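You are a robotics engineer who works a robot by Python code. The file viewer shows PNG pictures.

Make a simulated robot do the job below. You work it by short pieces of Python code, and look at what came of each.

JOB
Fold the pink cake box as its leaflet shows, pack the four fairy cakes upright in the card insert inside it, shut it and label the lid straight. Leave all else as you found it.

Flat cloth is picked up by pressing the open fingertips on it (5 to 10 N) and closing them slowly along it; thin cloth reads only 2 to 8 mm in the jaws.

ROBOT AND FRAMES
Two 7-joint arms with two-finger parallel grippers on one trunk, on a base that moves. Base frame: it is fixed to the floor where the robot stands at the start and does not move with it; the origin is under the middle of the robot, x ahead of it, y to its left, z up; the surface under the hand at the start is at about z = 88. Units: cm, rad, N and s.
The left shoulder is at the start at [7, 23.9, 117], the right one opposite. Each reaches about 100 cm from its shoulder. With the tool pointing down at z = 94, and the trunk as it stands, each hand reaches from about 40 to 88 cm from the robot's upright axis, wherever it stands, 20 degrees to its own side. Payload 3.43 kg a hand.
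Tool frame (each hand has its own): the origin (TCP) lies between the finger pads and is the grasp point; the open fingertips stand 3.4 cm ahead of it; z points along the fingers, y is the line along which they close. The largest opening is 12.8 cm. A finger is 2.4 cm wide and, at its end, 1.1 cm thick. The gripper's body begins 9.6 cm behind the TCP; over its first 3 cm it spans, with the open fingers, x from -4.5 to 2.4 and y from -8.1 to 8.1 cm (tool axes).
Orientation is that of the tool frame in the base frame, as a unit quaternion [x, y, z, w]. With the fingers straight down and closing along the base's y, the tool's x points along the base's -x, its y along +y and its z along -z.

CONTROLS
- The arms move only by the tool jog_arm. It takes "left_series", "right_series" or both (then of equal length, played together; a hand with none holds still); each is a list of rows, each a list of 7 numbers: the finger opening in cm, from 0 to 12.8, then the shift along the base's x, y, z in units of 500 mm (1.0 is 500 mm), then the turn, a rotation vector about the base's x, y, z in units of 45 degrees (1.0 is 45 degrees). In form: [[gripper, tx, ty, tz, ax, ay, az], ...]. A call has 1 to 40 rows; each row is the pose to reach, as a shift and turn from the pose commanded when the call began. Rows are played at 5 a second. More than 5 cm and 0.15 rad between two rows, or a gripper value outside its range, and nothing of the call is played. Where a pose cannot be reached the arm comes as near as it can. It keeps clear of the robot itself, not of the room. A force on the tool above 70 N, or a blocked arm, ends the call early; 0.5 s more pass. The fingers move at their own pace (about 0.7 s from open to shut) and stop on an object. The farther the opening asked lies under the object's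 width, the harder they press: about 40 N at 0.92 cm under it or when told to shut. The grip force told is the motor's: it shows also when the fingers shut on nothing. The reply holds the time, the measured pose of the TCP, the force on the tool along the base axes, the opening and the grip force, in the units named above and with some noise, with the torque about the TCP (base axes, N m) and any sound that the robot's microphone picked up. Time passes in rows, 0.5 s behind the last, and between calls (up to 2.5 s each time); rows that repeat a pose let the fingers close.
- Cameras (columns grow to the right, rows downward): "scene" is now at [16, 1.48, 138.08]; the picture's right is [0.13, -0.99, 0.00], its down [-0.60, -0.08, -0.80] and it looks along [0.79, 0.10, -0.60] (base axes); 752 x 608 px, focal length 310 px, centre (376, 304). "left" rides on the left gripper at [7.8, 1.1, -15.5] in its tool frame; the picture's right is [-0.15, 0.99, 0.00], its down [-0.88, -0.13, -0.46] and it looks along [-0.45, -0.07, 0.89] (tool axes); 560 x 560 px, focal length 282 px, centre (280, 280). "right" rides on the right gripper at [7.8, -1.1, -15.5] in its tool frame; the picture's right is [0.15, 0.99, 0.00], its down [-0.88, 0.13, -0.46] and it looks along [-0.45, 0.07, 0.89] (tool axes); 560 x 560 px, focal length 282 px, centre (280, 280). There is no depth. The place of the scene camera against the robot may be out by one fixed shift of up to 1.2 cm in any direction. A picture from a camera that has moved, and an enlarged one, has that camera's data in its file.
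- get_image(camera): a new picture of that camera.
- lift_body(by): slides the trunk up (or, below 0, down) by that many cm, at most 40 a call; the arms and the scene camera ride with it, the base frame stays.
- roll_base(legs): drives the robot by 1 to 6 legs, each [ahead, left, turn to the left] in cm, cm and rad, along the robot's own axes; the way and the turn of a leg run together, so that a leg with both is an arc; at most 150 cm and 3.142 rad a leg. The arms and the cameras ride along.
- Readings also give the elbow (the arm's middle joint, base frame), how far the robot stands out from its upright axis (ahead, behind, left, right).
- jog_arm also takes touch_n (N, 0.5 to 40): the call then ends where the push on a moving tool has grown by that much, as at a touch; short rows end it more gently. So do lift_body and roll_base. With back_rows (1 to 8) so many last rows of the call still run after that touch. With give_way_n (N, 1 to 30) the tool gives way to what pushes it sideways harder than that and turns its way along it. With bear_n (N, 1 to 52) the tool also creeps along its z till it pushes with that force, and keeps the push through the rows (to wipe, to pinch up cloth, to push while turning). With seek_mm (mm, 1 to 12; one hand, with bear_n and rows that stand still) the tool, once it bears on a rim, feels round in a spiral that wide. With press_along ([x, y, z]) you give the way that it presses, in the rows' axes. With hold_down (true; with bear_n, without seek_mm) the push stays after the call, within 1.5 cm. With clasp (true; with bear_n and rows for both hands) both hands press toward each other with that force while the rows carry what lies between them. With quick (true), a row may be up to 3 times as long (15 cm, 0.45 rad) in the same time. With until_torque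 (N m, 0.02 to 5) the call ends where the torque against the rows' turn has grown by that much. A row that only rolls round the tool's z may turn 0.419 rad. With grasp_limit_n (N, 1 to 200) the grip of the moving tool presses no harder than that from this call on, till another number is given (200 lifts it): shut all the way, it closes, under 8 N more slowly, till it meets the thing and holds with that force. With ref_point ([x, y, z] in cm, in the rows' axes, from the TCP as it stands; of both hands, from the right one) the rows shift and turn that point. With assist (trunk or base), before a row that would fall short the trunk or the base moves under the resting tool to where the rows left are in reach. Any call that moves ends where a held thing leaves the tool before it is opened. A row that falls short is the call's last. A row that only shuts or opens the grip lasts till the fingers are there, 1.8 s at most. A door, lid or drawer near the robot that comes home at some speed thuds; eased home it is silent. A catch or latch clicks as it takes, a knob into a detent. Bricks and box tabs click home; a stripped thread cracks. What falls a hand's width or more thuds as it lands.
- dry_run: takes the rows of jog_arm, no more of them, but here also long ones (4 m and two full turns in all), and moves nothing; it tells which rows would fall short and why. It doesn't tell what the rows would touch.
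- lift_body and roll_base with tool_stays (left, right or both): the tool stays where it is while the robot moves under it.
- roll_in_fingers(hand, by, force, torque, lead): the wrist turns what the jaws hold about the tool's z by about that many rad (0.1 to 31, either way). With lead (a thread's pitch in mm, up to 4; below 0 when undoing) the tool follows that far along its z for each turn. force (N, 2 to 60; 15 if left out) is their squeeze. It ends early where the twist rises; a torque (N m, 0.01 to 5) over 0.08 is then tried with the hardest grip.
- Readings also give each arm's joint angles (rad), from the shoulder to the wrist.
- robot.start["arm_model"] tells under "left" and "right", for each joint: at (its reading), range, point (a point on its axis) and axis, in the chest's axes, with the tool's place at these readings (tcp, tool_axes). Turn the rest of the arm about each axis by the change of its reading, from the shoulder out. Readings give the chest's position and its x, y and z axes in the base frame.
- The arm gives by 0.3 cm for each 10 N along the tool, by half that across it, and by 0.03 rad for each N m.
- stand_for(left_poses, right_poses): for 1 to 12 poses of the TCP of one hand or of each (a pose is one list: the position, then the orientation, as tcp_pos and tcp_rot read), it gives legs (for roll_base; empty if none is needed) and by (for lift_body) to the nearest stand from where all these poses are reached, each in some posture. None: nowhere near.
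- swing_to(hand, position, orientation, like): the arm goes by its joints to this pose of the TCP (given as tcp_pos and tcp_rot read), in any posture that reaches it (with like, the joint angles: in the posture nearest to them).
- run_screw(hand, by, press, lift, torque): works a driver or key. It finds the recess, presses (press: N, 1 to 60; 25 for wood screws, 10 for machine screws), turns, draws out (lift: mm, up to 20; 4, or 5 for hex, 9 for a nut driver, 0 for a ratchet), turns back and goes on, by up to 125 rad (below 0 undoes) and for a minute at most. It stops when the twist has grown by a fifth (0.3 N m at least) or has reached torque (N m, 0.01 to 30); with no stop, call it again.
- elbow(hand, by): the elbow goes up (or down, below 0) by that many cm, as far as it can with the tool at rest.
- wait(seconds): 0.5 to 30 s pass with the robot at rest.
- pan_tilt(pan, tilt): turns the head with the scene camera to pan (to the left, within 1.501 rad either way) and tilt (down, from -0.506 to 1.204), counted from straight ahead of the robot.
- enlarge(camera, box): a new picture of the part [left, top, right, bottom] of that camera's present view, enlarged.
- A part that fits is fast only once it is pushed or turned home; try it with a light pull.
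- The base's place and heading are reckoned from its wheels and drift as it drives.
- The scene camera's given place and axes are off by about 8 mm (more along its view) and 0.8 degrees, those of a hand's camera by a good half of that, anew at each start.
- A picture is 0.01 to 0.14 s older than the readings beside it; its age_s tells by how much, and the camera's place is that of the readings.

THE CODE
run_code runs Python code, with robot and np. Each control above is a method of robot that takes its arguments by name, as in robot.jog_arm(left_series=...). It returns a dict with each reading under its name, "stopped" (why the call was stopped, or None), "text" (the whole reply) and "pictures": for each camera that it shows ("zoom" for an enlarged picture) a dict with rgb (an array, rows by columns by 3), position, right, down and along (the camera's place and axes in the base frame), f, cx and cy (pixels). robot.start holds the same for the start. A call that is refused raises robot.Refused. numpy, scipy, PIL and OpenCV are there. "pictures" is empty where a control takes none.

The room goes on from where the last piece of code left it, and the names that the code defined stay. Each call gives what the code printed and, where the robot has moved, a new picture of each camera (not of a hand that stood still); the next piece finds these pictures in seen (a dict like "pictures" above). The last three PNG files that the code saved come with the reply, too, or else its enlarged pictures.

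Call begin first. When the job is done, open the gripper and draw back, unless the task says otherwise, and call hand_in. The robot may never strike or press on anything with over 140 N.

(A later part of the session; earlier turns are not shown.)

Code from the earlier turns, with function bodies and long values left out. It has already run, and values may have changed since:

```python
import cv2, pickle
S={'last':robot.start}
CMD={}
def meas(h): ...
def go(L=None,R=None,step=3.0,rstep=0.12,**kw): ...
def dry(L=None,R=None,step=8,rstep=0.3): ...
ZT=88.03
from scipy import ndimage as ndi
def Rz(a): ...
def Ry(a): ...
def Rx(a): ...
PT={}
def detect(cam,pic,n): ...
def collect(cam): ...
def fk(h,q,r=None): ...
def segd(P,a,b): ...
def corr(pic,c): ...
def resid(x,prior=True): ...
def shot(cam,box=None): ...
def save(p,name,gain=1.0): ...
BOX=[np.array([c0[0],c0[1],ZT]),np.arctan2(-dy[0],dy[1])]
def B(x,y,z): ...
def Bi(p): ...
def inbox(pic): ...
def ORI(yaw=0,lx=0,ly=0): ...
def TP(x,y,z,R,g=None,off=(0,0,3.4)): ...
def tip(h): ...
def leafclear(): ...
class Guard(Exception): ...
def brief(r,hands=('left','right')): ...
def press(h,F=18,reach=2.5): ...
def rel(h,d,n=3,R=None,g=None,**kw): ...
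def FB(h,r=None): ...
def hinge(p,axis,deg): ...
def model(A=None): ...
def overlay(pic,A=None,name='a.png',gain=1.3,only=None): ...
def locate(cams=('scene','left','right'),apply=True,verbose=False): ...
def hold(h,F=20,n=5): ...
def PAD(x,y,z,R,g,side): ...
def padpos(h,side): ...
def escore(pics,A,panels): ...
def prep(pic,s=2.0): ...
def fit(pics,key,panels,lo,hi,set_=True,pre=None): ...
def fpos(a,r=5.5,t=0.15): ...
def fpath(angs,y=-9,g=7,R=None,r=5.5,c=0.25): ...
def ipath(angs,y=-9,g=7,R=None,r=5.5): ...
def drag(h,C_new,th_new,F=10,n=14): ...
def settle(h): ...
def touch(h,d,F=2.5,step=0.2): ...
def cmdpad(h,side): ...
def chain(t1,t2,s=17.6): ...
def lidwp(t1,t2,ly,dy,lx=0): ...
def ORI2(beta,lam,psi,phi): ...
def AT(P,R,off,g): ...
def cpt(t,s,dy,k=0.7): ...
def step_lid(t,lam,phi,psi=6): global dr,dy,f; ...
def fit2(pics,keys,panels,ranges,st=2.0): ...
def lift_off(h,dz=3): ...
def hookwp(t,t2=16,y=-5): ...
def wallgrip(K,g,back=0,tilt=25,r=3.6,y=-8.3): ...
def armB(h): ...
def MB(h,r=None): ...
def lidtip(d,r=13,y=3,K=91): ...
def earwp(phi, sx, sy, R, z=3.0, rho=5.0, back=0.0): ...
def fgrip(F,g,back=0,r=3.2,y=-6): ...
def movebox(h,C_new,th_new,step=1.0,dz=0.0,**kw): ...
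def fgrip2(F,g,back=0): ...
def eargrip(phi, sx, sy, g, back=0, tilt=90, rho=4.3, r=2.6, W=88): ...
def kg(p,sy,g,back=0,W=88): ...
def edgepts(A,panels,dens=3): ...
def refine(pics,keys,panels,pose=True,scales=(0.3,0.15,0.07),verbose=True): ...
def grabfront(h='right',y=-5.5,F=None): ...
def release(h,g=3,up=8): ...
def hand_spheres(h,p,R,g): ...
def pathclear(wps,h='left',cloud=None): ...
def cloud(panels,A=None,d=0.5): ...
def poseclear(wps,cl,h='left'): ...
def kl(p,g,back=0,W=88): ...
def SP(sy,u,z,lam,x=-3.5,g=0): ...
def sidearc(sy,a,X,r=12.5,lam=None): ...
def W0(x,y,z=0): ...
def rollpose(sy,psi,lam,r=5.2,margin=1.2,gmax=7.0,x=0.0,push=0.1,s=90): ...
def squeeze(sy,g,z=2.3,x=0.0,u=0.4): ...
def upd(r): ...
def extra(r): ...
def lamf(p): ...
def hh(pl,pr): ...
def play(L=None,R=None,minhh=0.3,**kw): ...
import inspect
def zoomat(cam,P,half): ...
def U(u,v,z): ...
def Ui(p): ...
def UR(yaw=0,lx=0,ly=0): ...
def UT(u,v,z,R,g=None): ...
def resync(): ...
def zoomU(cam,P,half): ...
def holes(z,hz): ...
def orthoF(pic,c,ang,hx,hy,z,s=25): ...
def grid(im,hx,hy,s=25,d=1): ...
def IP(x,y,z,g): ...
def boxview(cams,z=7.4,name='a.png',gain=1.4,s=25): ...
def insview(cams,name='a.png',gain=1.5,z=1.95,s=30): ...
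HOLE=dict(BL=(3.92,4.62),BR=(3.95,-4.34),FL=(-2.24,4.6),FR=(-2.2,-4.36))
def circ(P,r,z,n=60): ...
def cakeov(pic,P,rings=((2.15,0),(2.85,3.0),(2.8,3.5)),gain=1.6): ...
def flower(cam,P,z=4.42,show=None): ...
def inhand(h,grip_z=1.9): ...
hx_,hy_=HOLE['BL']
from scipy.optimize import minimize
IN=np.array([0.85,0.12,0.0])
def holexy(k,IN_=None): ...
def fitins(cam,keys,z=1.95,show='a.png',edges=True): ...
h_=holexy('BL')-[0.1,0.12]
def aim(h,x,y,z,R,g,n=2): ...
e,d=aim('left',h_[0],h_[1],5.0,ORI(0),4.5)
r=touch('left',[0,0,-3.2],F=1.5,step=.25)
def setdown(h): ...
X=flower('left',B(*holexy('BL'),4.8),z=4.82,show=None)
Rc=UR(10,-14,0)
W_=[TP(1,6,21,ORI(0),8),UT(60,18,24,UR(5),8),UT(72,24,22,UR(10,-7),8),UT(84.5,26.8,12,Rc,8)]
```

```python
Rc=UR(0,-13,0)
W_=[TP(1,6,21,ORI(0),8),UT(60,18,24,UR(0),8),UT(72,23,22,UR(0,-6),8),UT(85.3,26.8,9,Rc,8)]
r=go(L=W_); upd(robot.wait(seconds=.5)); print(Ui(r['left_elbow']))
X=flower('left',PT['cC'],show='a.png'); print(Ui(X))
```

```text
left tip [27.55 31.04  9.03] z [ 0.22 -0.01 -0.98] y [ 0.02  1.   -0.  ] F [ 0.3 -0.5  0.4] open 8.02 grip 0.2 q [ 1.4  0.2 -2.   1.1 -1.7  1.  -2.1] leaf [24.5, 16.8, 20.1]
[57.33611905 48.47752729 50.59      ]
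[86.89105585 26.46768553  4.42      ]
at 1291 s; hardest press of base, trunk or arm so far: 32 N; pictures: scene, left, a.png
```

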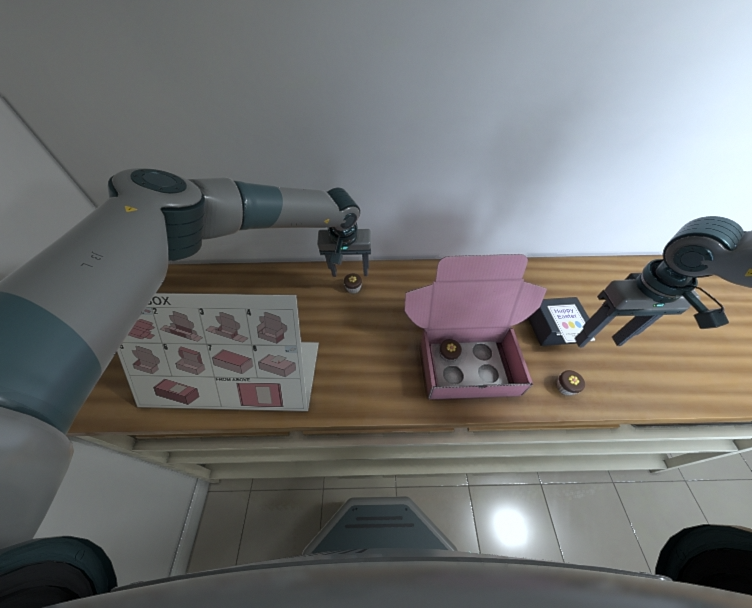

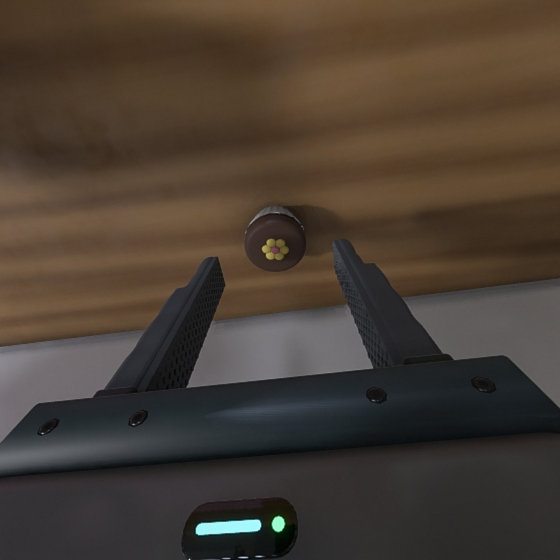

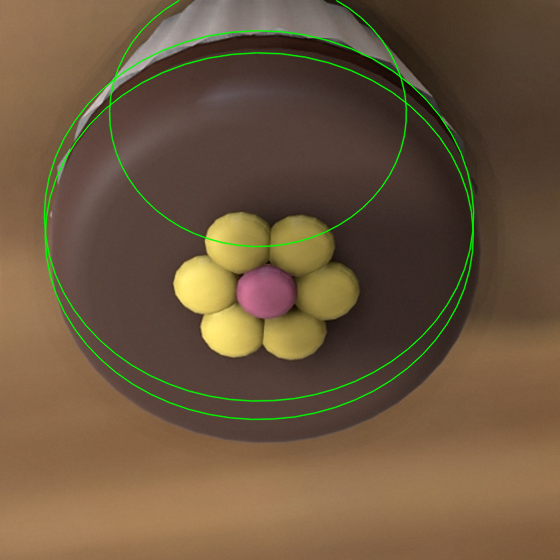

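```python
r=upd(robot.elbow(hand='left',by=4)); print(extra(r),Ui(r['left_elbow']),leafclear())
u_,v_=86.95+0.27,26.55
r=go(L=[UT(u_-.8,v_,5.5,Rc,8),UT(u_,v_,2.05,Rc,8)],step=1,minclear=9,touch_n=3); upd(robot.wait(seconds=.5))
p,R_=meas('left'); print(Ui(p+R_.apply([0,0,3.4])),Ui(flower('left',X)))
r=go(L=[(None,None,6.6),(None,None,6.6)]+[(None,None,4.5)]*9,grasp_limit_n=4,minclear=9); gz=tip('left')[2]
r=go(L=[UT(u_,v_,3,Rc,4.5),UT(u_-1,v_,8,Rc,4.5)],step=1.2,minclear=9)
upd(robot.wait(seconds=.5)); print(gz,inhand('left',gz))
```

```text
[] [57.86598542 45.94815155 54.21      ] [28.2, 18.2, 20.3]
left tip [29.6  30.71  2.02] z [ 0.22 -0.   -0.97] y [ 0.02  1.   -0.  ] F [ 0.9  0.8 -0.2] open 8.02 grip 0.2 q [ 1.3  0.  -2.2  0.8 -1.5  0.8 -2.3] leaf [20.8, 12.6, 20.5]
[87.29017041 26.56123679  1.98692375] [86.94662743 26.57129976  4.42      ]
left tip [29.61 30.75  1.97] z [ 0.23 -0.   -0.97] y [0.02 1.   0.  ] F [0.3 0.3 1.4] open 5.65 grip 5.4 q [ 1.3  0.  -2.2  0.8 -1.5  0.8 -2.3] leaf [20.8, 12.6, 20.5]
left tip [28.59 30.82  7.89] z [ 0.23 -0.   -0.97] y [0.02 1.   0.  ] F [-0.7 -0.2 -0.4] open 5.65 grip 5.7 q [ 1.5  0.1 -2.2  1.  -1.5  0.8 -2.2] leaf [26.1, 17.2, 20.7]
Traceback (most recent call last):
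  File "code133", line 7, in <module>
    upd(robot.wait(seconds=.5)); print(gz,inhand('left',gz))
                                          ~~~~~~^^^^^^^^^^^
  File "code129", line 3, in inhand
    X=flower(h,np.array([t[0],t[1],ZT+zc]),z=zc); return R.inv().apply(X-t)
                                                                       ~^~
TypeError: unsupported operand type(s) for -: 'NoneType' and 'float'
at 1302 s; hardest press of base, trunk or arm so far: 32 N; pictures: scene, left, 1727_zoom.png, 1733_zoom.png
```

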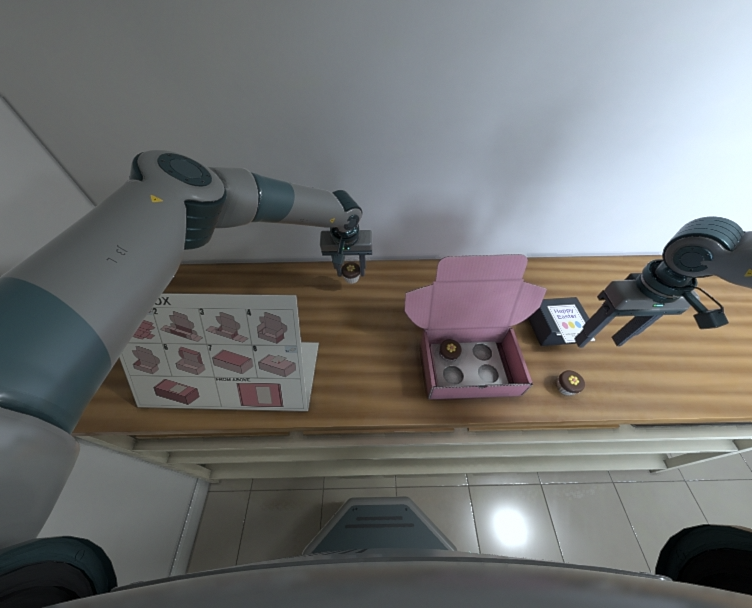

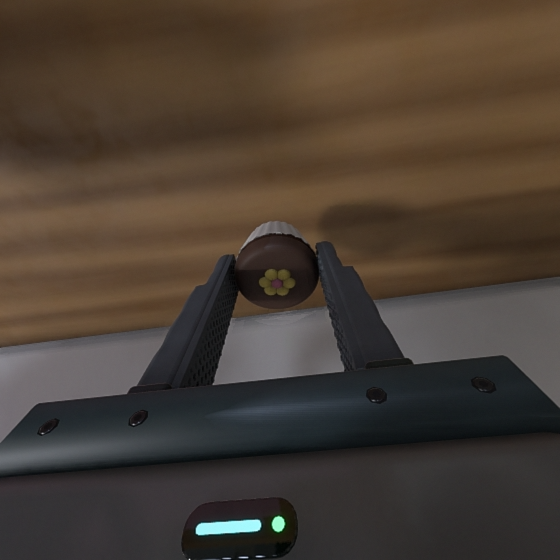

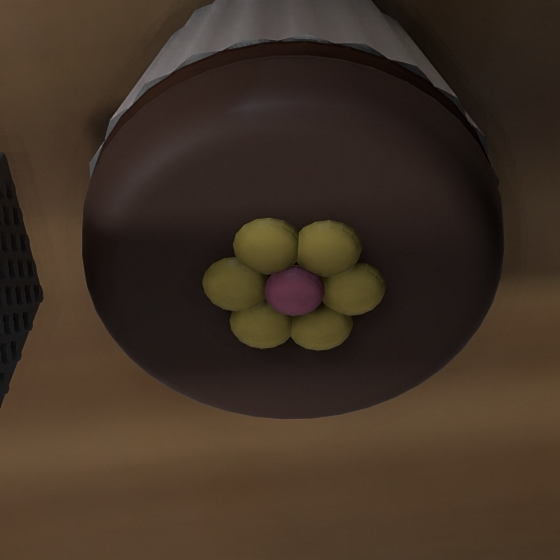

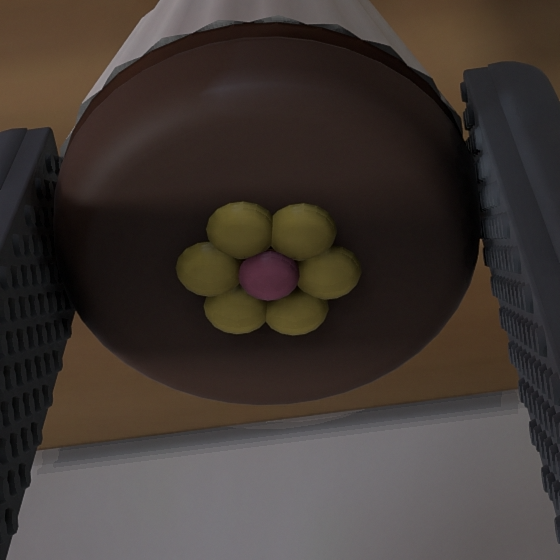

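```python
src=inspect.getsource(flower).replace("(a[...,1]>0.5*a[...,1].max())","(a[...,1]>0.8*np.median(a[...,1]))")
exec(src)
Rb_=ORI(0,-13,0)
r=go(L=[UT(82,25,16,Rc,4.5),UT(72,21,22,Rc,4.5),UT(59,17,21,Rc,4.5),TP(-2.2,5.5,17,Rb_,4.5),TP(-1.9,4.6,11,Rb_,4.5)],step=2.5)
upd(robot.wait(seconds=.5))
fitins('left',['BR','FR'])
p,R_=meas('left'); off=Rz(-BOX[1]).apply(R_.apply(inhand('left',gz))); print(off,holexy('FL'))
```

```text
left tip [-1.97  4.6  11.02] z [ 0.22  0.   -0.97] y [0. 1. 0.] F [-0.4  1.  -0.5] open 5.65 grip 5.3 q [ 1.5 -0.3 -2.1  1.6 -1.9  1.2 -1.1] leaf [28.2, 27.7, 36.5]
insert [0.78 0.29 0.01] -53.1
[-0.35709264  0.14473902  2.45      ] [-2.32439491  4.75066989]
at 1312 s; hardest press of base, trunk or arm so far: 32 N; pictures: scene, left, a.png
```

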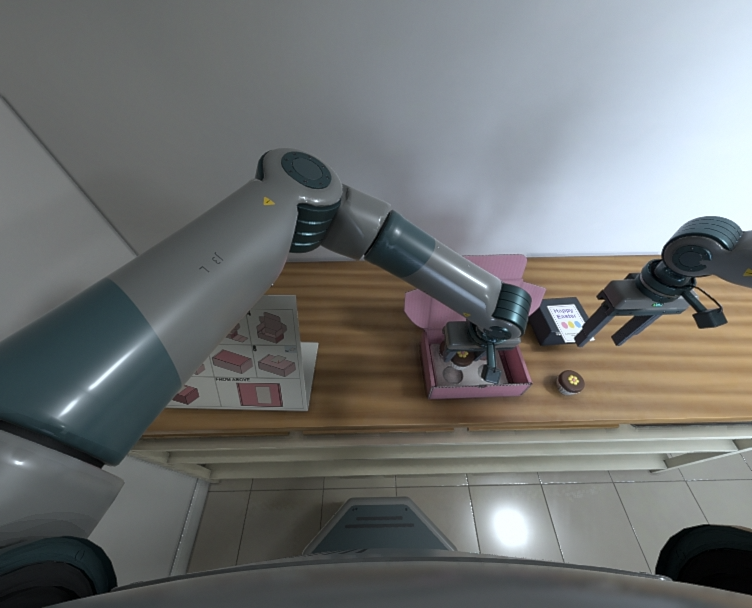

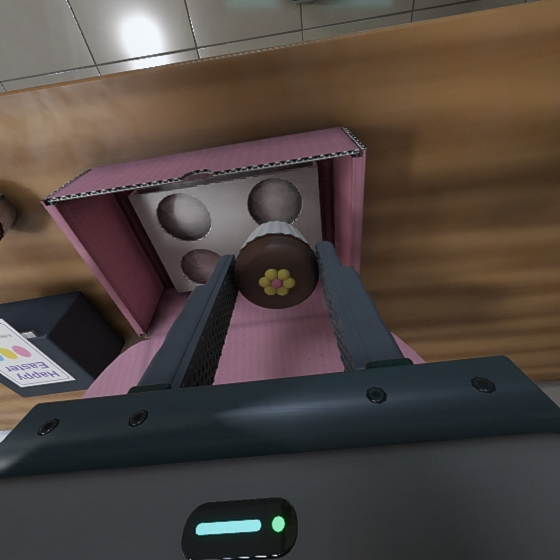

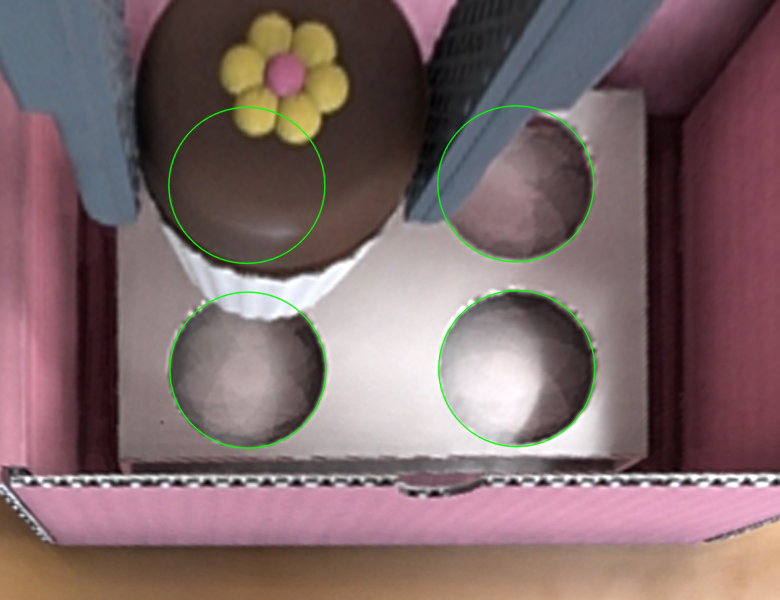

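```python
h_=holexy('FL')-off[:2]+[-0.08,0]; print(h_)
e,d=aim('left',h_[0],h_[1],6.9,Rb_,4.5); print(e,d)
r=touch('left',[0,0,-5.0],F=1.5,step=.25); brief(r,['left'])
```

```text
[-2.04730227  4.60593087]
[0. 0. 0.] [-0.04269773  0.07406913  0.075     ]
  | stopped in row 20 (left hand): touch
left tip [-2.14  4.63  2.42] z [ 0.22 -0.   -0.97] y [ 0.  1. -0.] F [ 0.6  0.5 -0.2] open 5.65 grip 5.1 q [ 1.3 -0.2 -2.1  1.4 -2.1  1.2 -1.2] leaf [20.7, 20.7, 36.7]
at 1319 s; hardest press of base, trunk or arm so far: 32 N; pictures: scene, left
```

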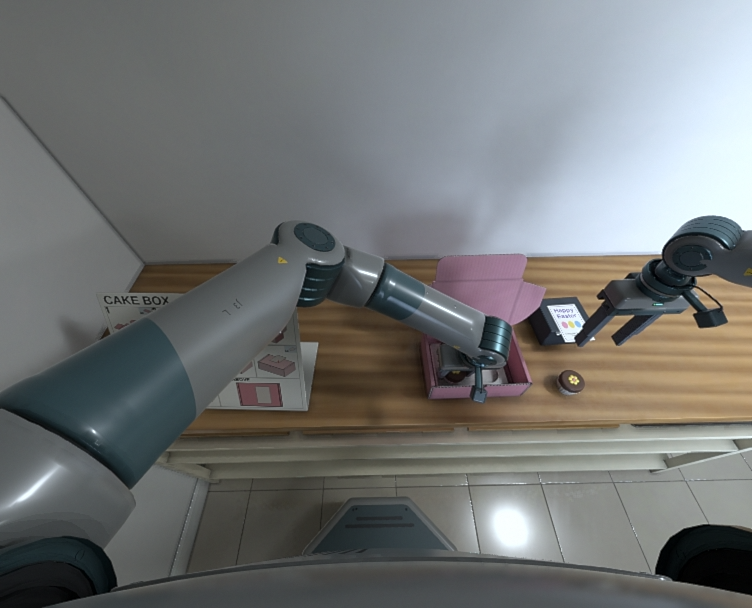

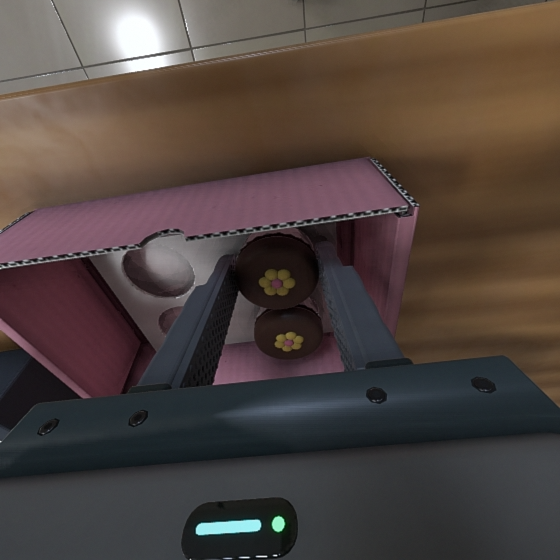

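```python
setdown('left')
r=go(L=[TP(-1,4.6,13,ORI(0),7)],quiet=True); upd(robot.wait(seconds=.5))
save(zoomat('left',(0,0,2),150),'a.png',1.6)
r=go(L=[TP(-3,10,24,ORI(0),7),UT(55,28,33,UR(0),7)],R=[UT(57,-14,22,UR(0),8)]) if False else go(L=[TP(-3,10,24,ORI(0),7),UT(55,28,33,UR(0),7)])
r=upd(robot.roll_base(legs=[[0,-24,0.0]])); print(extra(r)); resync()
print(r['robot x, y, heading'],Ui([*r['robot x, y, heading'][:2],ZT]),Ui(meas('left')[0]),Ui(meas('right')[0]),leafclear())
```

```text
set [-2.15  4.65  2.46] [ 0.8  0.4 -1.1]
left tip [-2.64 32.82 33.12] z [ 0. -0. -1.] y [ 0.02  1.   -0.  ] F [-0.3  0.8 -0.1] open 6.92 grip 0.1 q [ 1.7  0.5 -1.7  2.2 -1.5  1.5 -1.5] leaf [38.4, 35.5, 15.3]
[]
[5.44, -26.6, 0.092] [ 8.52534587 -4.36167144  0.        ] [54.83836934  3.98885293 36.59      ] [ 55.3385582 -51.7628745  21.23     ] [38.1, 37.8, 34.6]
at 1332 s; hardest press of base, trunk or arm so far: 32 N; pictures: scene, right, left, a.png
```

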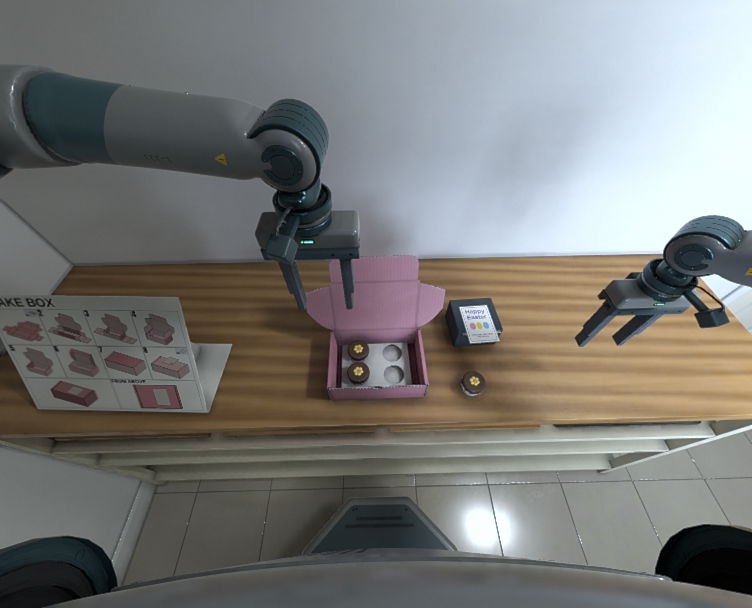

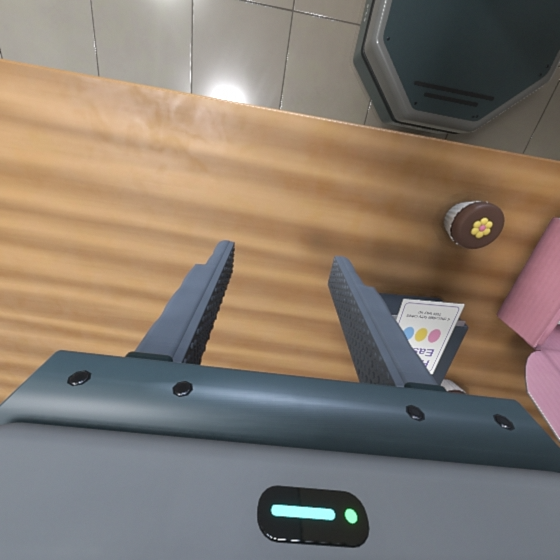

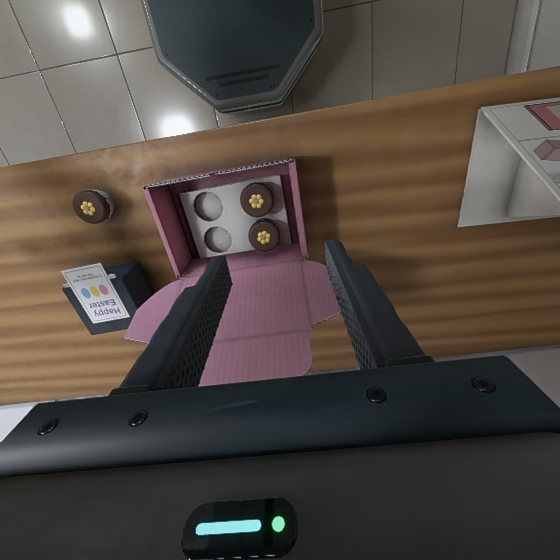

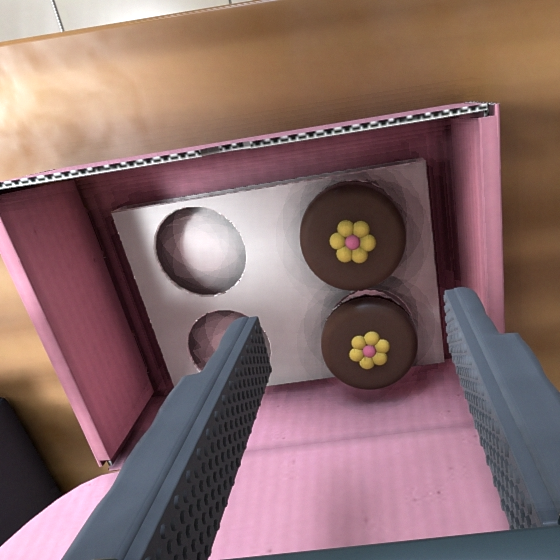

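```python
pl=shot('left'); ps=shot('scene')
refine([pl,ps],['lid','tuck','wL','wR'],['lid','tuck','wL','wR'],pose=False)
overlay(pl,name='a.png',only=['lid','tuck','w','F','sL','sR'])
LID=cloud(['lid','tuck','wL','wR','K'])
print(Ui(PT['cB']),Ui(PT['cA']))
for yaw in (0,20,35,50,70,90):
    print(yaw,poseclear([UT(82.5,-17.7,z,UR(yaw),8) for z in (1.9,6,12,18,24)],LID,'right'))
dry(R=[UT(70,-40,20,UR(15),8),UT(82,-30,16,UR(35),8),UT(82.5,-17.7,10,UR(35),8),UT(82.5,-17.7,1.9,UR(35),8)])
```

```text
refine [0. 0. 0.] {'lid': -15.5, 'tuck': 2.1, 'wL': -2.2, 'wR': -0.7}
[ 82.51112304 -17.72384615   4.26558314] [ 52.91388565 -28.23963347   4.27420003]
0 [2.3, 2.4, 4.4, 8.7, 9.1]
20 [3.5, 5.0, 6.0, 7.1, 7.5]
35 [4.9, 5.5, 4.8, 6.1, 6.4]
50 [5.6, 4.6, 3.9, 5.5, 5.6]
70 [4.7, 3.8, 3.3, 5.1, 5.1]
90 [4.5, 4.2, 3.8, 5.5, 5.5]
right hand would fall short: row 6, 7, 8, 9, 10 (row 6: joint 7 at its end (1 is at the shoulder); short by 2.9 cm and 0.07 rad; another posture of the arm reaches the last pose; with assist the robot looks for a place from which the rows are in reach)
at 1332 s; hardest press of base, trunk or arm so far: 32 N; pictures: scene, a.png
```

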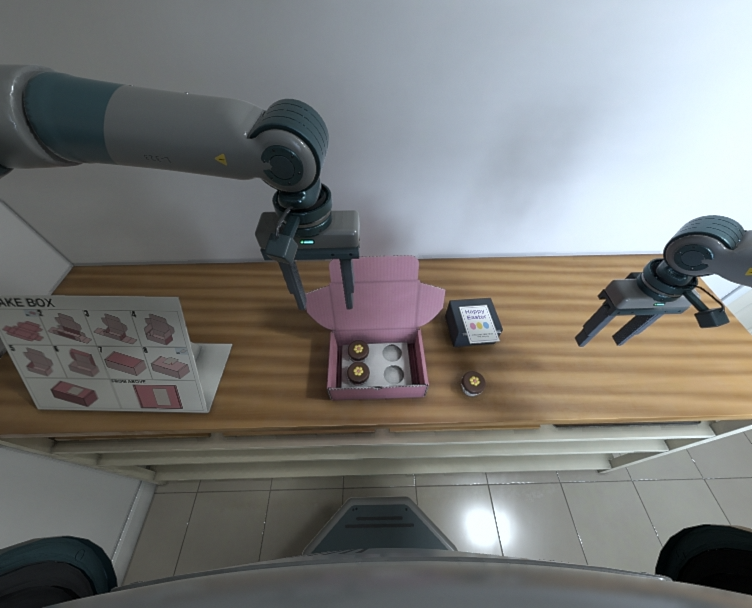

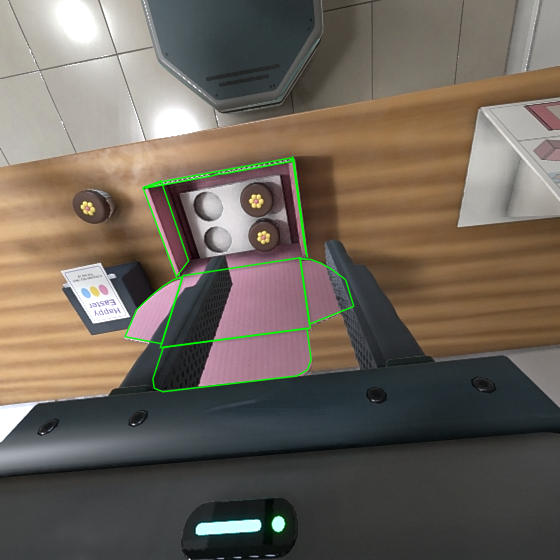

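```python
for yaw in (-60,-90,-120,-145):
    print(yaw,poseclear([UT(82.5,-17.7,z,UR(yaw),8) for z in (1.9,6,12,18,24)],LID,'right'))
def armclear(h,cl):
    pts,_=fk(h,S['last'][h+'_joint angles']); return [float(round(segd(cl,pts[i],pts[j]),1)) for i,j in ((1,3),(3,5),(5,7))]
W_=[UT(66,-45,20,UR(-70),8),UT(76,-38,20,UR(-140),8),UT(82,-28,16,UR(-140),8),UT(82.5,-17.7,12,UR(-140),8)]
print(pathclear(W_,'right',LID)); dry(R=W_+[UT(82.5,-17.7,1.9,UR(-140),8)])
r=go(R=W_[:3],rstep=.14); print(armclear('right',LID),Ui(r['right_elbow']))
r=go(R=W_[3:]); print(armclear('right',LID),Ui(r['right_elbow'])); upd(robot.wait(seconds=.5))
X=flower('right',PT['cB'],show='a.png'); print(Ui(X))
```

```text
-60 [4.1, 3.0, 4.0, 7.0, 7.4]
-90 [4.5, 4.2, 3.8, 5.5, 5.5]
-120 [5.1, 4.1, 3.4, 5.2, 5.2]
-145 [5.7, 5.5, 4.8, 6.1, 6.4]
4.5
every row is in reach
right tip [ 23.31 -23.92  16.16] z [-0.01  0.   -1.  ] y [ 0.63 -0.78 -0.01] F [-0.3  0.1 -0.2] open 8.03 grip 0.0 q [ 1.3  0.5 -1.6  1.1 -1.7  1.4 -0. ] 
[42.7, 23.9, 13.9] [ 53.45583175 -46.04573001  49.25      ]
right tip [ 24.07 -13.51  12.14] z [-0.01  0.   -1.  ] y [ 0.63 -0.78 -0.01] F [-0.4  0.6 -0.4] open 8.03 grip 0.0 q [ 1.3  0.3 -1.6  1.  -1.8  1.4  0. ] 
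[34.8, 16.2, 11.1] [ 55.46858096 -37.83592242  46.86      ]
[ 82.21637943 -17.80890762   4.42      ]
at 1340 s; hardest press of base, trunk or arm so far: 32 N; pictures: scene, right, a.png
```

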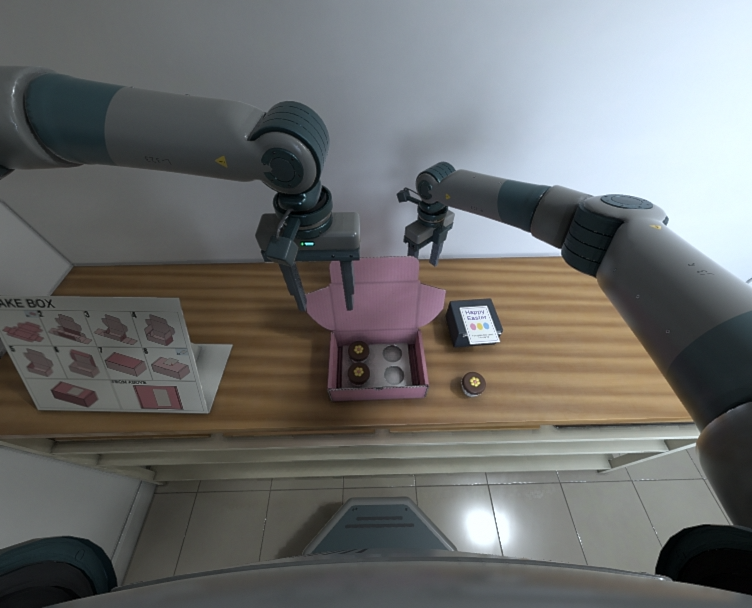

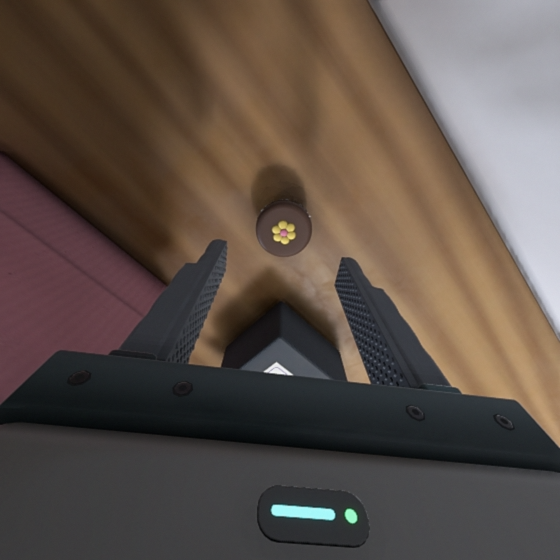

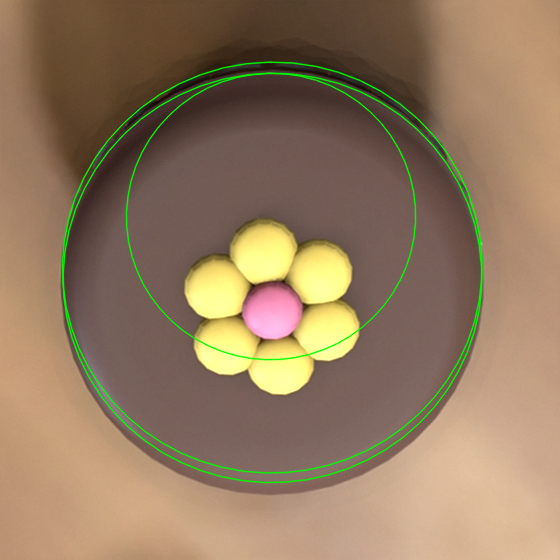

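```python
u_,v_=Ui(X)[:2]; Rc=UR(-140)
r=go(R=[UT(u_,v_,6,Rc,8)],step=1.5,quiet=True); print(armclear('right',LID),Ui(r['right_elbow'])); upd(robot.wait(seconds=.5))
X=flower('right',X); d=Ui(X)-Ui(meas('right')[0]); print(d)
assert armclear('right',LID)[1]>10.5
u_+=d[0]; v_+=d[1]
r=go(R=[UT(u_,v_,1.85,Rc,8)],step=1,touch_n=3); print(armclear('right',LID))
r=go(R=[(None,None,6.6),(None,None,6.6)]+[(None,None,4.5)]*9,grasp_limit_n=4); gz=tip('right')[2]
r=go(R=[UT(u_,v_,3,Rc,4.5),UT(u_,v_,9,Rc,4.5)],step=1.2)
upd(robot.wait(seconds=.5)); print(gz,inhand('right',gz))
```

```text
[32.1, 11.9, 10.9] [ 55.09454174 -35.90338661  43.81      ]
[-0.03385144 -0.02139869 -5.24      ]
right tip [ 23.66 -13.73   2.11] z [-0.01  0.   -1.  ] y [ 0.63 -0.78 -0.01] F [ 0.2 -0.2 -0.6] open 8.03 grip 0.1 q [ 1.2  0.2 -1.6  0.8 -1.8  1.2 -0.1] 
[30.0, 9.7, 10.9]
right tip [ 23.64 -13.72   2.11] z [-0.01  0.   -1.  ] y [ 0.63 -0.78 -0.01] F [-0.4  0.2  0.6] open 5.72 grip 3.8 q [ 1.2  0.2 -1.6  0.8 -1.8  1.2 -0.1] 
right tip [ 23.63 -13.74   9.28] z [-0.  0. -1.] y [ 0.63 -0.77 -0.01] F [-0.3  1.  -0.4] open 5.72 grip 3.4 q [ 1.3  0.3 -1.6  1.  -1.8  1.3  0. ] 
2.11 [ 0.35658351 -0.13095916 -2.31069374]
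at 1351 s; hardest press of base, trunk or arm so far: 32 N; pictures: scene, right, 1778_zoom.png, 1784_zoom.png
```

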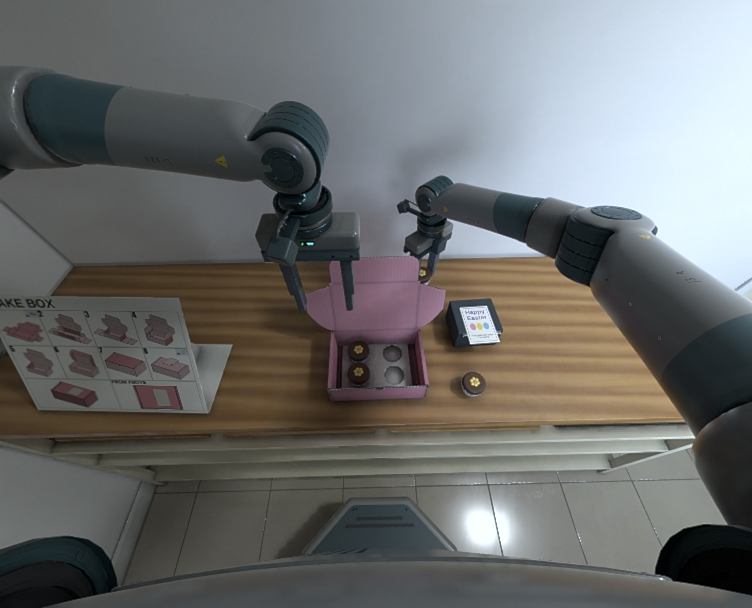

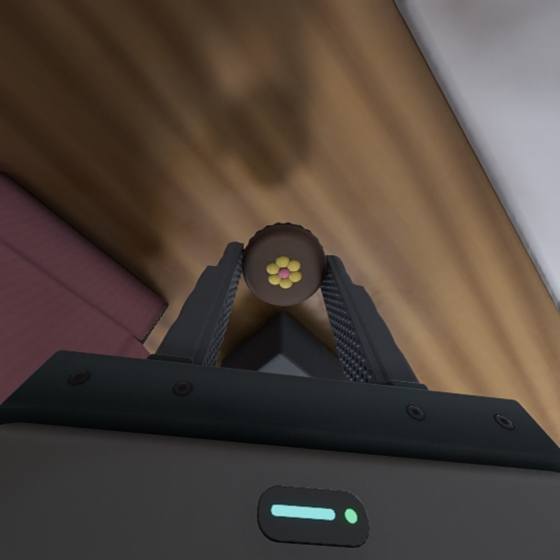

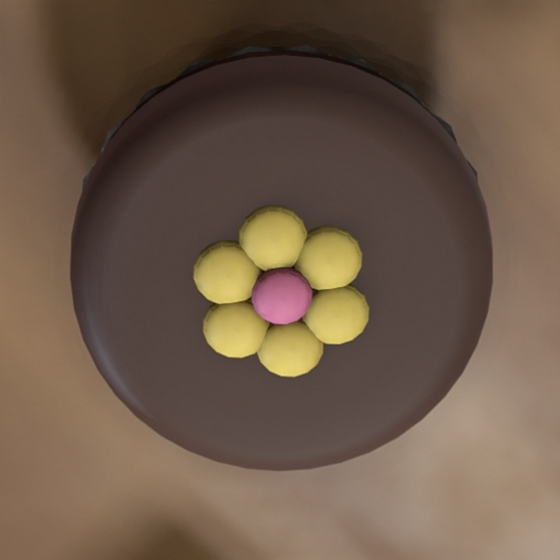

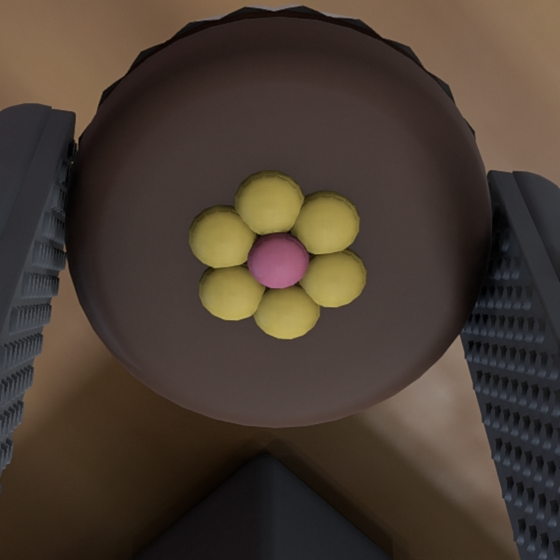

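```python
W_=[UT(82,-28,15,UR(-140),4.5),UT(74,-38,18,UR(-110),4.5),UT(60,-36,16,UR(-20),4.5),TP(-1,-20,15,ORI(0),4.5),TP(1,-6,14,ORI(0),4.5),TP(3.9,-4.4,11,ORI(0),4.5)]
print(pathclear(W_,'right',LID))
go(L=[UT(54,17,30,UR(0),7)],quiet=True)
r=go(R=W_,step=2.5,rstep=.1); upd(robot.wait(seconds=.5))
fitins('right',['FR'])
p,R_=meas('right'); off=Rz(-BOX[1]).apply(R_.apply(inhand('right',gz))); print(off,holexy('BR'))
for k in ('BL','FL'): print(k,Bi(flower('right',B(*holexy(k),4.8),z=4.85)),holexy(k))
fitins('right',['FR'])
```

```text
3.6
right tip [ 3.96 -4.49 11.17] z [-0. -0. -1.] y [ 0.  1. -0.] F [-0.2 -0.3 -0.6] open 5.72 grip 4.0 q [ 1.3  0.4 -1.7  1.8 -1.9  1.4 -1.7] 
insert [0.87 0.32 0.01] -43.5
[-0.43234595 -0.01449985  2.31      ] [ 4.00762725 -4.1148795 ]
BL [4.01293191 4.7303398  4.85      ] [3.88796059 4.84432135]
FL [-2.21573762  4.74032249  4.85      ] [-2.27149     4.76205052]
insert [0.87 0.32 0.01] -43.5
at 1363 s; hardest press of base, trunk or arm so far: 32 N; pictures: scene, right, left, a.png
```

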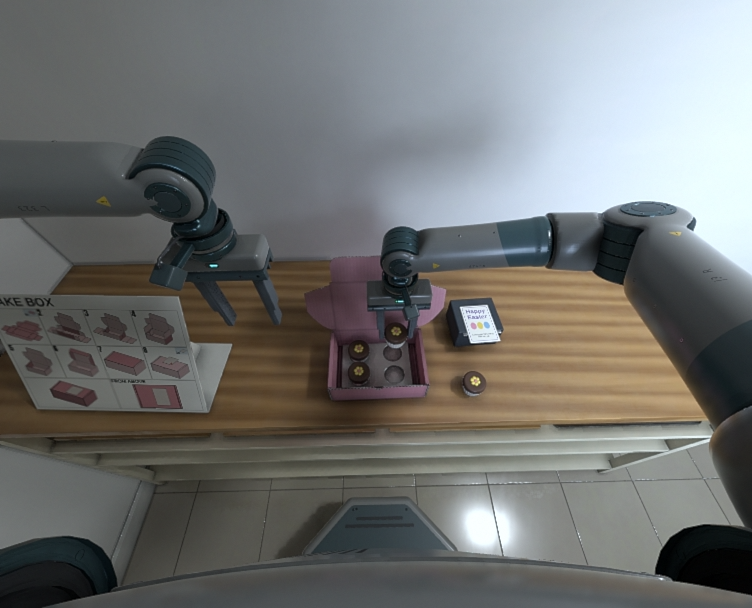

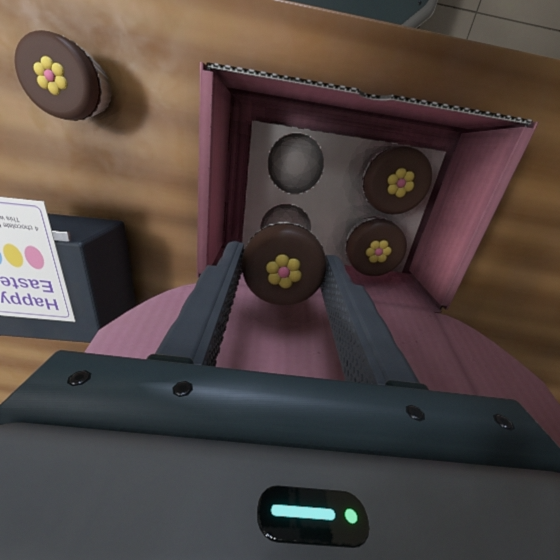

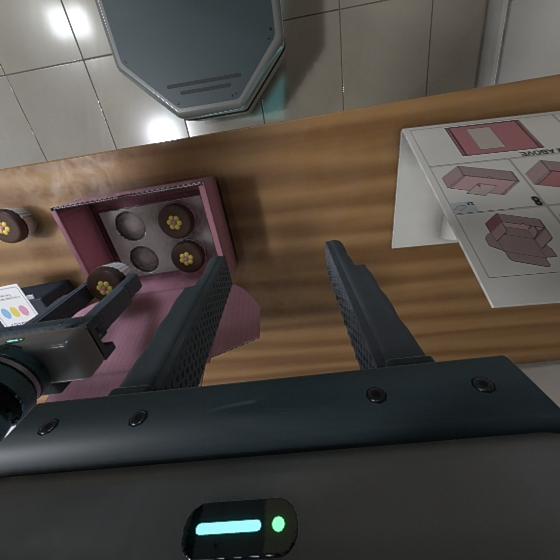

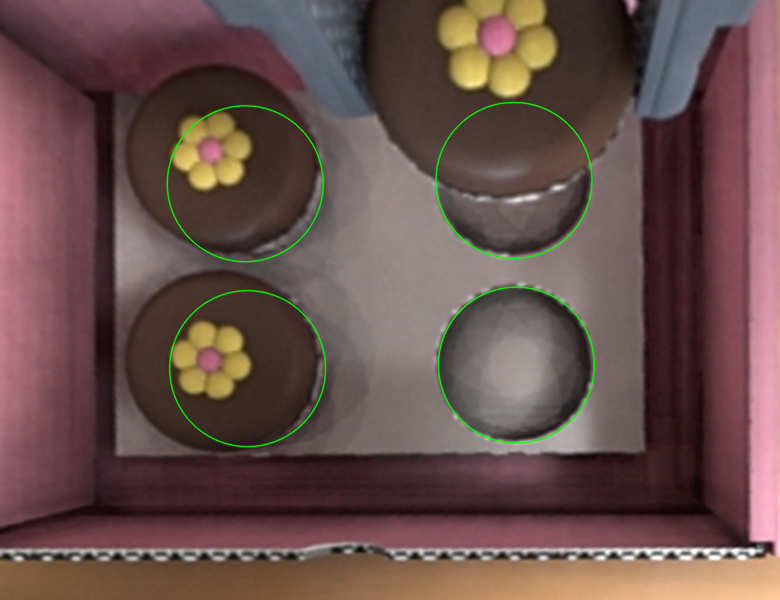

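```python
h_=holexy('BR')-off[:2]+[-0.05,-0.08]; print(h_)
e,d=aim('right',h_[0],h_[1],5.4,ORI(0),4.5); print(e,d)
r=touch('right',[0,0,-3.4],F=1.5,step=.25); brief(r,['right']); print(gz+.45)
```

```text
[ 4.38540881 -4.18544515]
[-0.03040881 -0.11955485  0.235     ] [-0.05540881  0.00544515 -0.035     ]
  | stopped in row 14 (right hand): touch
right tip [ 4.41 -4.15  2.5 ] z [-0. -0. -1.] y [ 0.  1. -0.] F [-0.   0.6 -0.2] open 5.72 grip 3.8 q [ 1.2  0.3 -1.8  1.6 -2.   1.3 -1.8] 
2.56
at 1372 s; hardest press of base, trunk or arm so far: 32 N; pictures: scene, right
```

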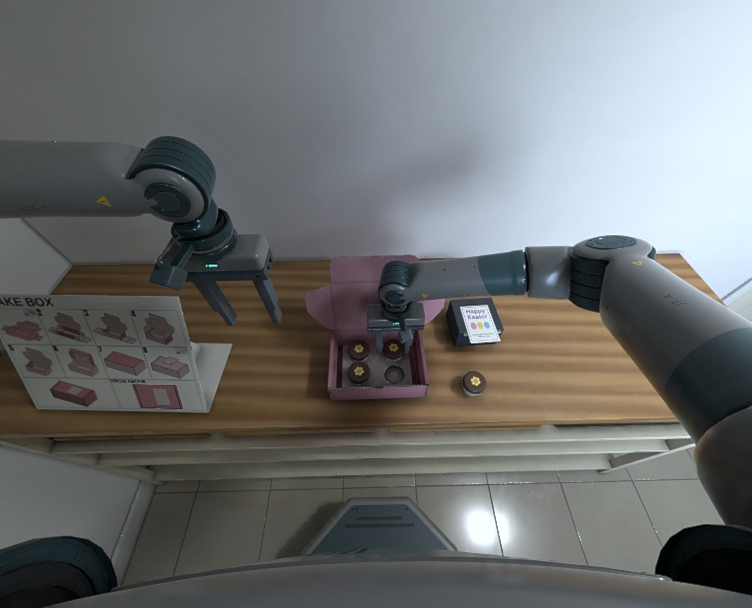

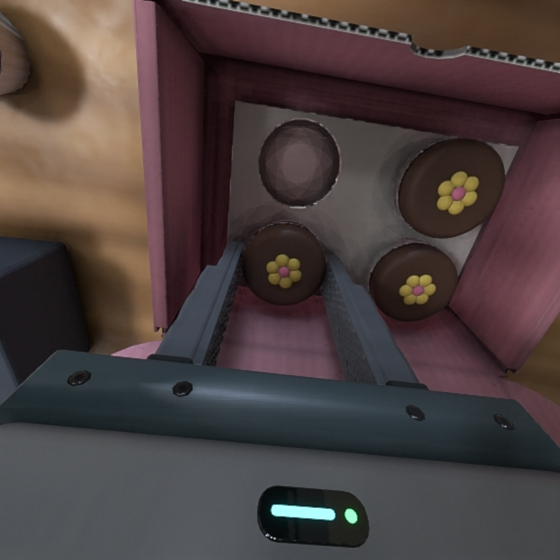

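```python
setdown('right')
Rc=UR(0)
r=go(R=[TP(1,-8,13,ORI(0),8),UT(52.9,-28.2,11,Rc,8),UT(52.9,-28.2,6.5,Rc,8)]); upd(robot.wait(seconds=.5))
X=flower('right',PT['cA']); d=Ui(X)-Ui(meas('right')[0]); print(d)
u_,v_=52.9+d[0],-28.2+d[1]
r=go(R=[UT(u_,v_,5.5,Rc,8),UT(u_,v_,1.85,Rc,8)],step=1,touch_n=3)
r=go(R=[(None,None,6.6),(None,None,6.6)]+[(None,None,4.5)]*9,grasp_limit_n=4); gz=tip('right')[2]
r=go(R=[UT(u_,v_,3,Rc,4.5),UT(u_,v_,12,Rc,4.5)],step=1.5)
upd(robot.wait(seconds=.5)); print(gz,inhand('right',gz))
```

```text
set [ 4.4  -4.16  2.5 ] [ 0.3 -1.1  0.9]
right tip [ -5.88 -23.54   6.61] z [ 0.  0. -1.] y [0.01 1.   0.  ] F [-0.1  0.1  0.3] open 8.0 grip 0.1 q [ 1.2  0.8 -1.8  2.1 -2.1  1.2 -1.8] 
[ 0.01043329 -0.04156781 -5.63      ]
right tip [ -5.82 -23.35   2.05] z [-0.  0. -1.] y [0.01 1.   0.  ] F [-0.3  0.1 -0.6] open 8.0 grip 0.1 q [ 1.1  0.8 -1.9  2.  -2.2  1.2 -1.8] 
right tip [ -5.7  -23.51   1.9 ] z [-0.  0. -1.] y [0.01 1.   0.  ] F [-1.  -0.8 -0.2] open 5.63 grip 6.1 q [ 1.1  0.8 -1.9  2.  -2.2  1.2 -1.8] 
right tip [ -5.75 -23.42  12.11] z [ 0.  0. -1.] y [0.01 1.   0.  ] F [-0.5  0.6  0. ] open 5.63 grip 5.8 q [ 1.3  0.9 -1.8  2.2 -2.   1.3 -1.8] 
1.9 [ 1.50550120e-03 -4.15623437e-02 -2.52009422e+00]
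at 1388 s; hardest press of base, trunk or arm so far: 32 N; pictures: scene, right, 1812_zoom.png, 1818_zoom.png
```

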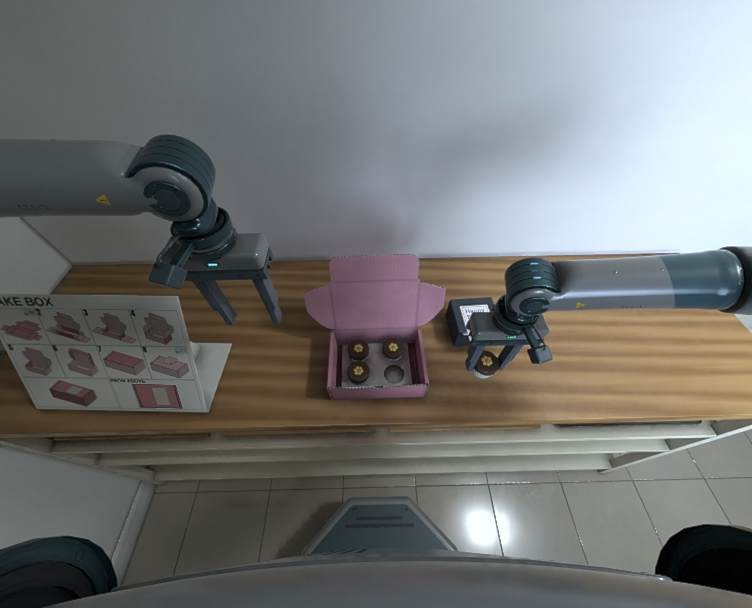

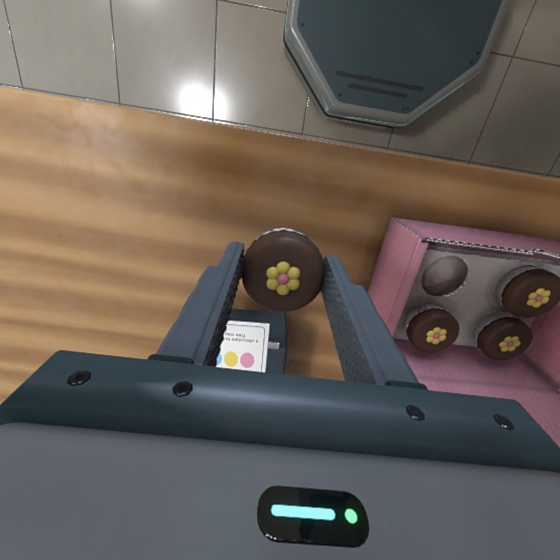

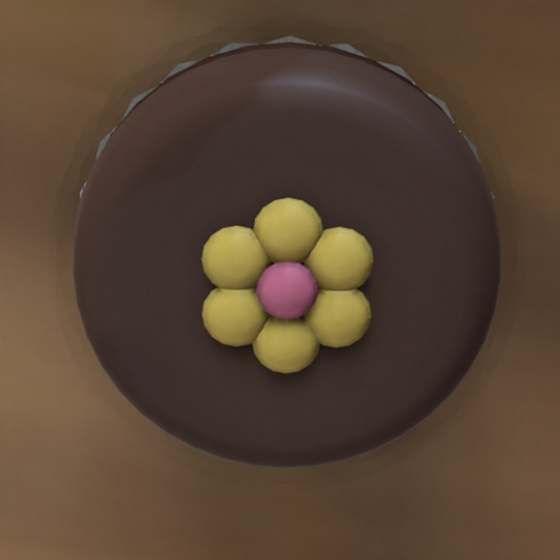

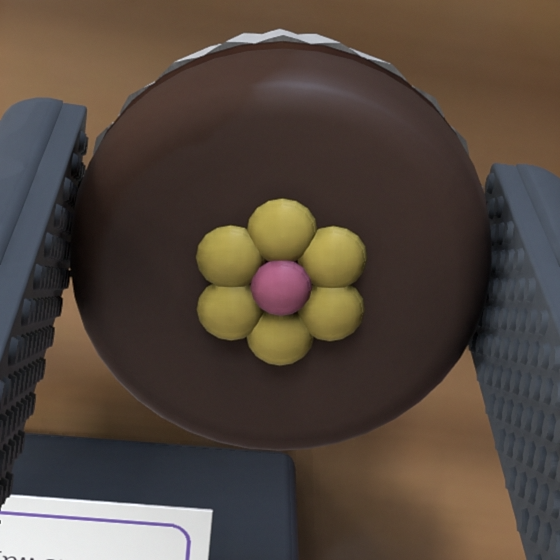

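```python
r=go(R=[TP(-2.2,-4.2,12,ORI(0),4.5)],step=2.5,quiet=True); upd(robot.wait(seconds=.5))
old=IN.copy(); fitins('right',['FR'])
p,R_=meas('right'); off=Rz(-BOX[1]).apply(R_.apply(inhand('right',gz))); print(off,holexy('FR'),holexy('FR',old))
assert np.linalg.norm(holexy('FR')-holexy('FR',old))<0.4
h_=(holexy('FR')+holexy('FR',old))/2-off[:2]+[-0.08,-0.08]; print(h_)
e,d=aim('right',h_[0],h_[1],7.0,ORI(0),4.5); print(e,d)
r=touch('right',[0,0,-5.2],F=1.5,step=.25); brief(r,['right']); print(gz+.45)
```

```text
insert [0.84 0.33 0.02] -33.8
[ 1.10484682e-01 -3.59114357e-05  2.52000000e+00] [-2.15083292 -4.20766107] [-2.15642753 -4.19917947]
[-2.34411491 -4.28338436]
[ 0.01322982 -0.03323129  0.055     ] [-0.02588509 -0.20661564  0.02      ]
  | stopped in row 18 (right hand): touch
right tip [-2.43 -4.42  3.09] z [ 0.  0. -1.] y [-0.  1.  0.] F [ 0.2 -0.1  0. ] open 5.63 grip 5.8 q [ 1.2  0.4 -1.8  1.8 -2.1  1.3 -1.6] 
2.35
at 1400 s; hardest press of base, trunk or arm so far: 32 N; pictures: scene, right, a.png
```

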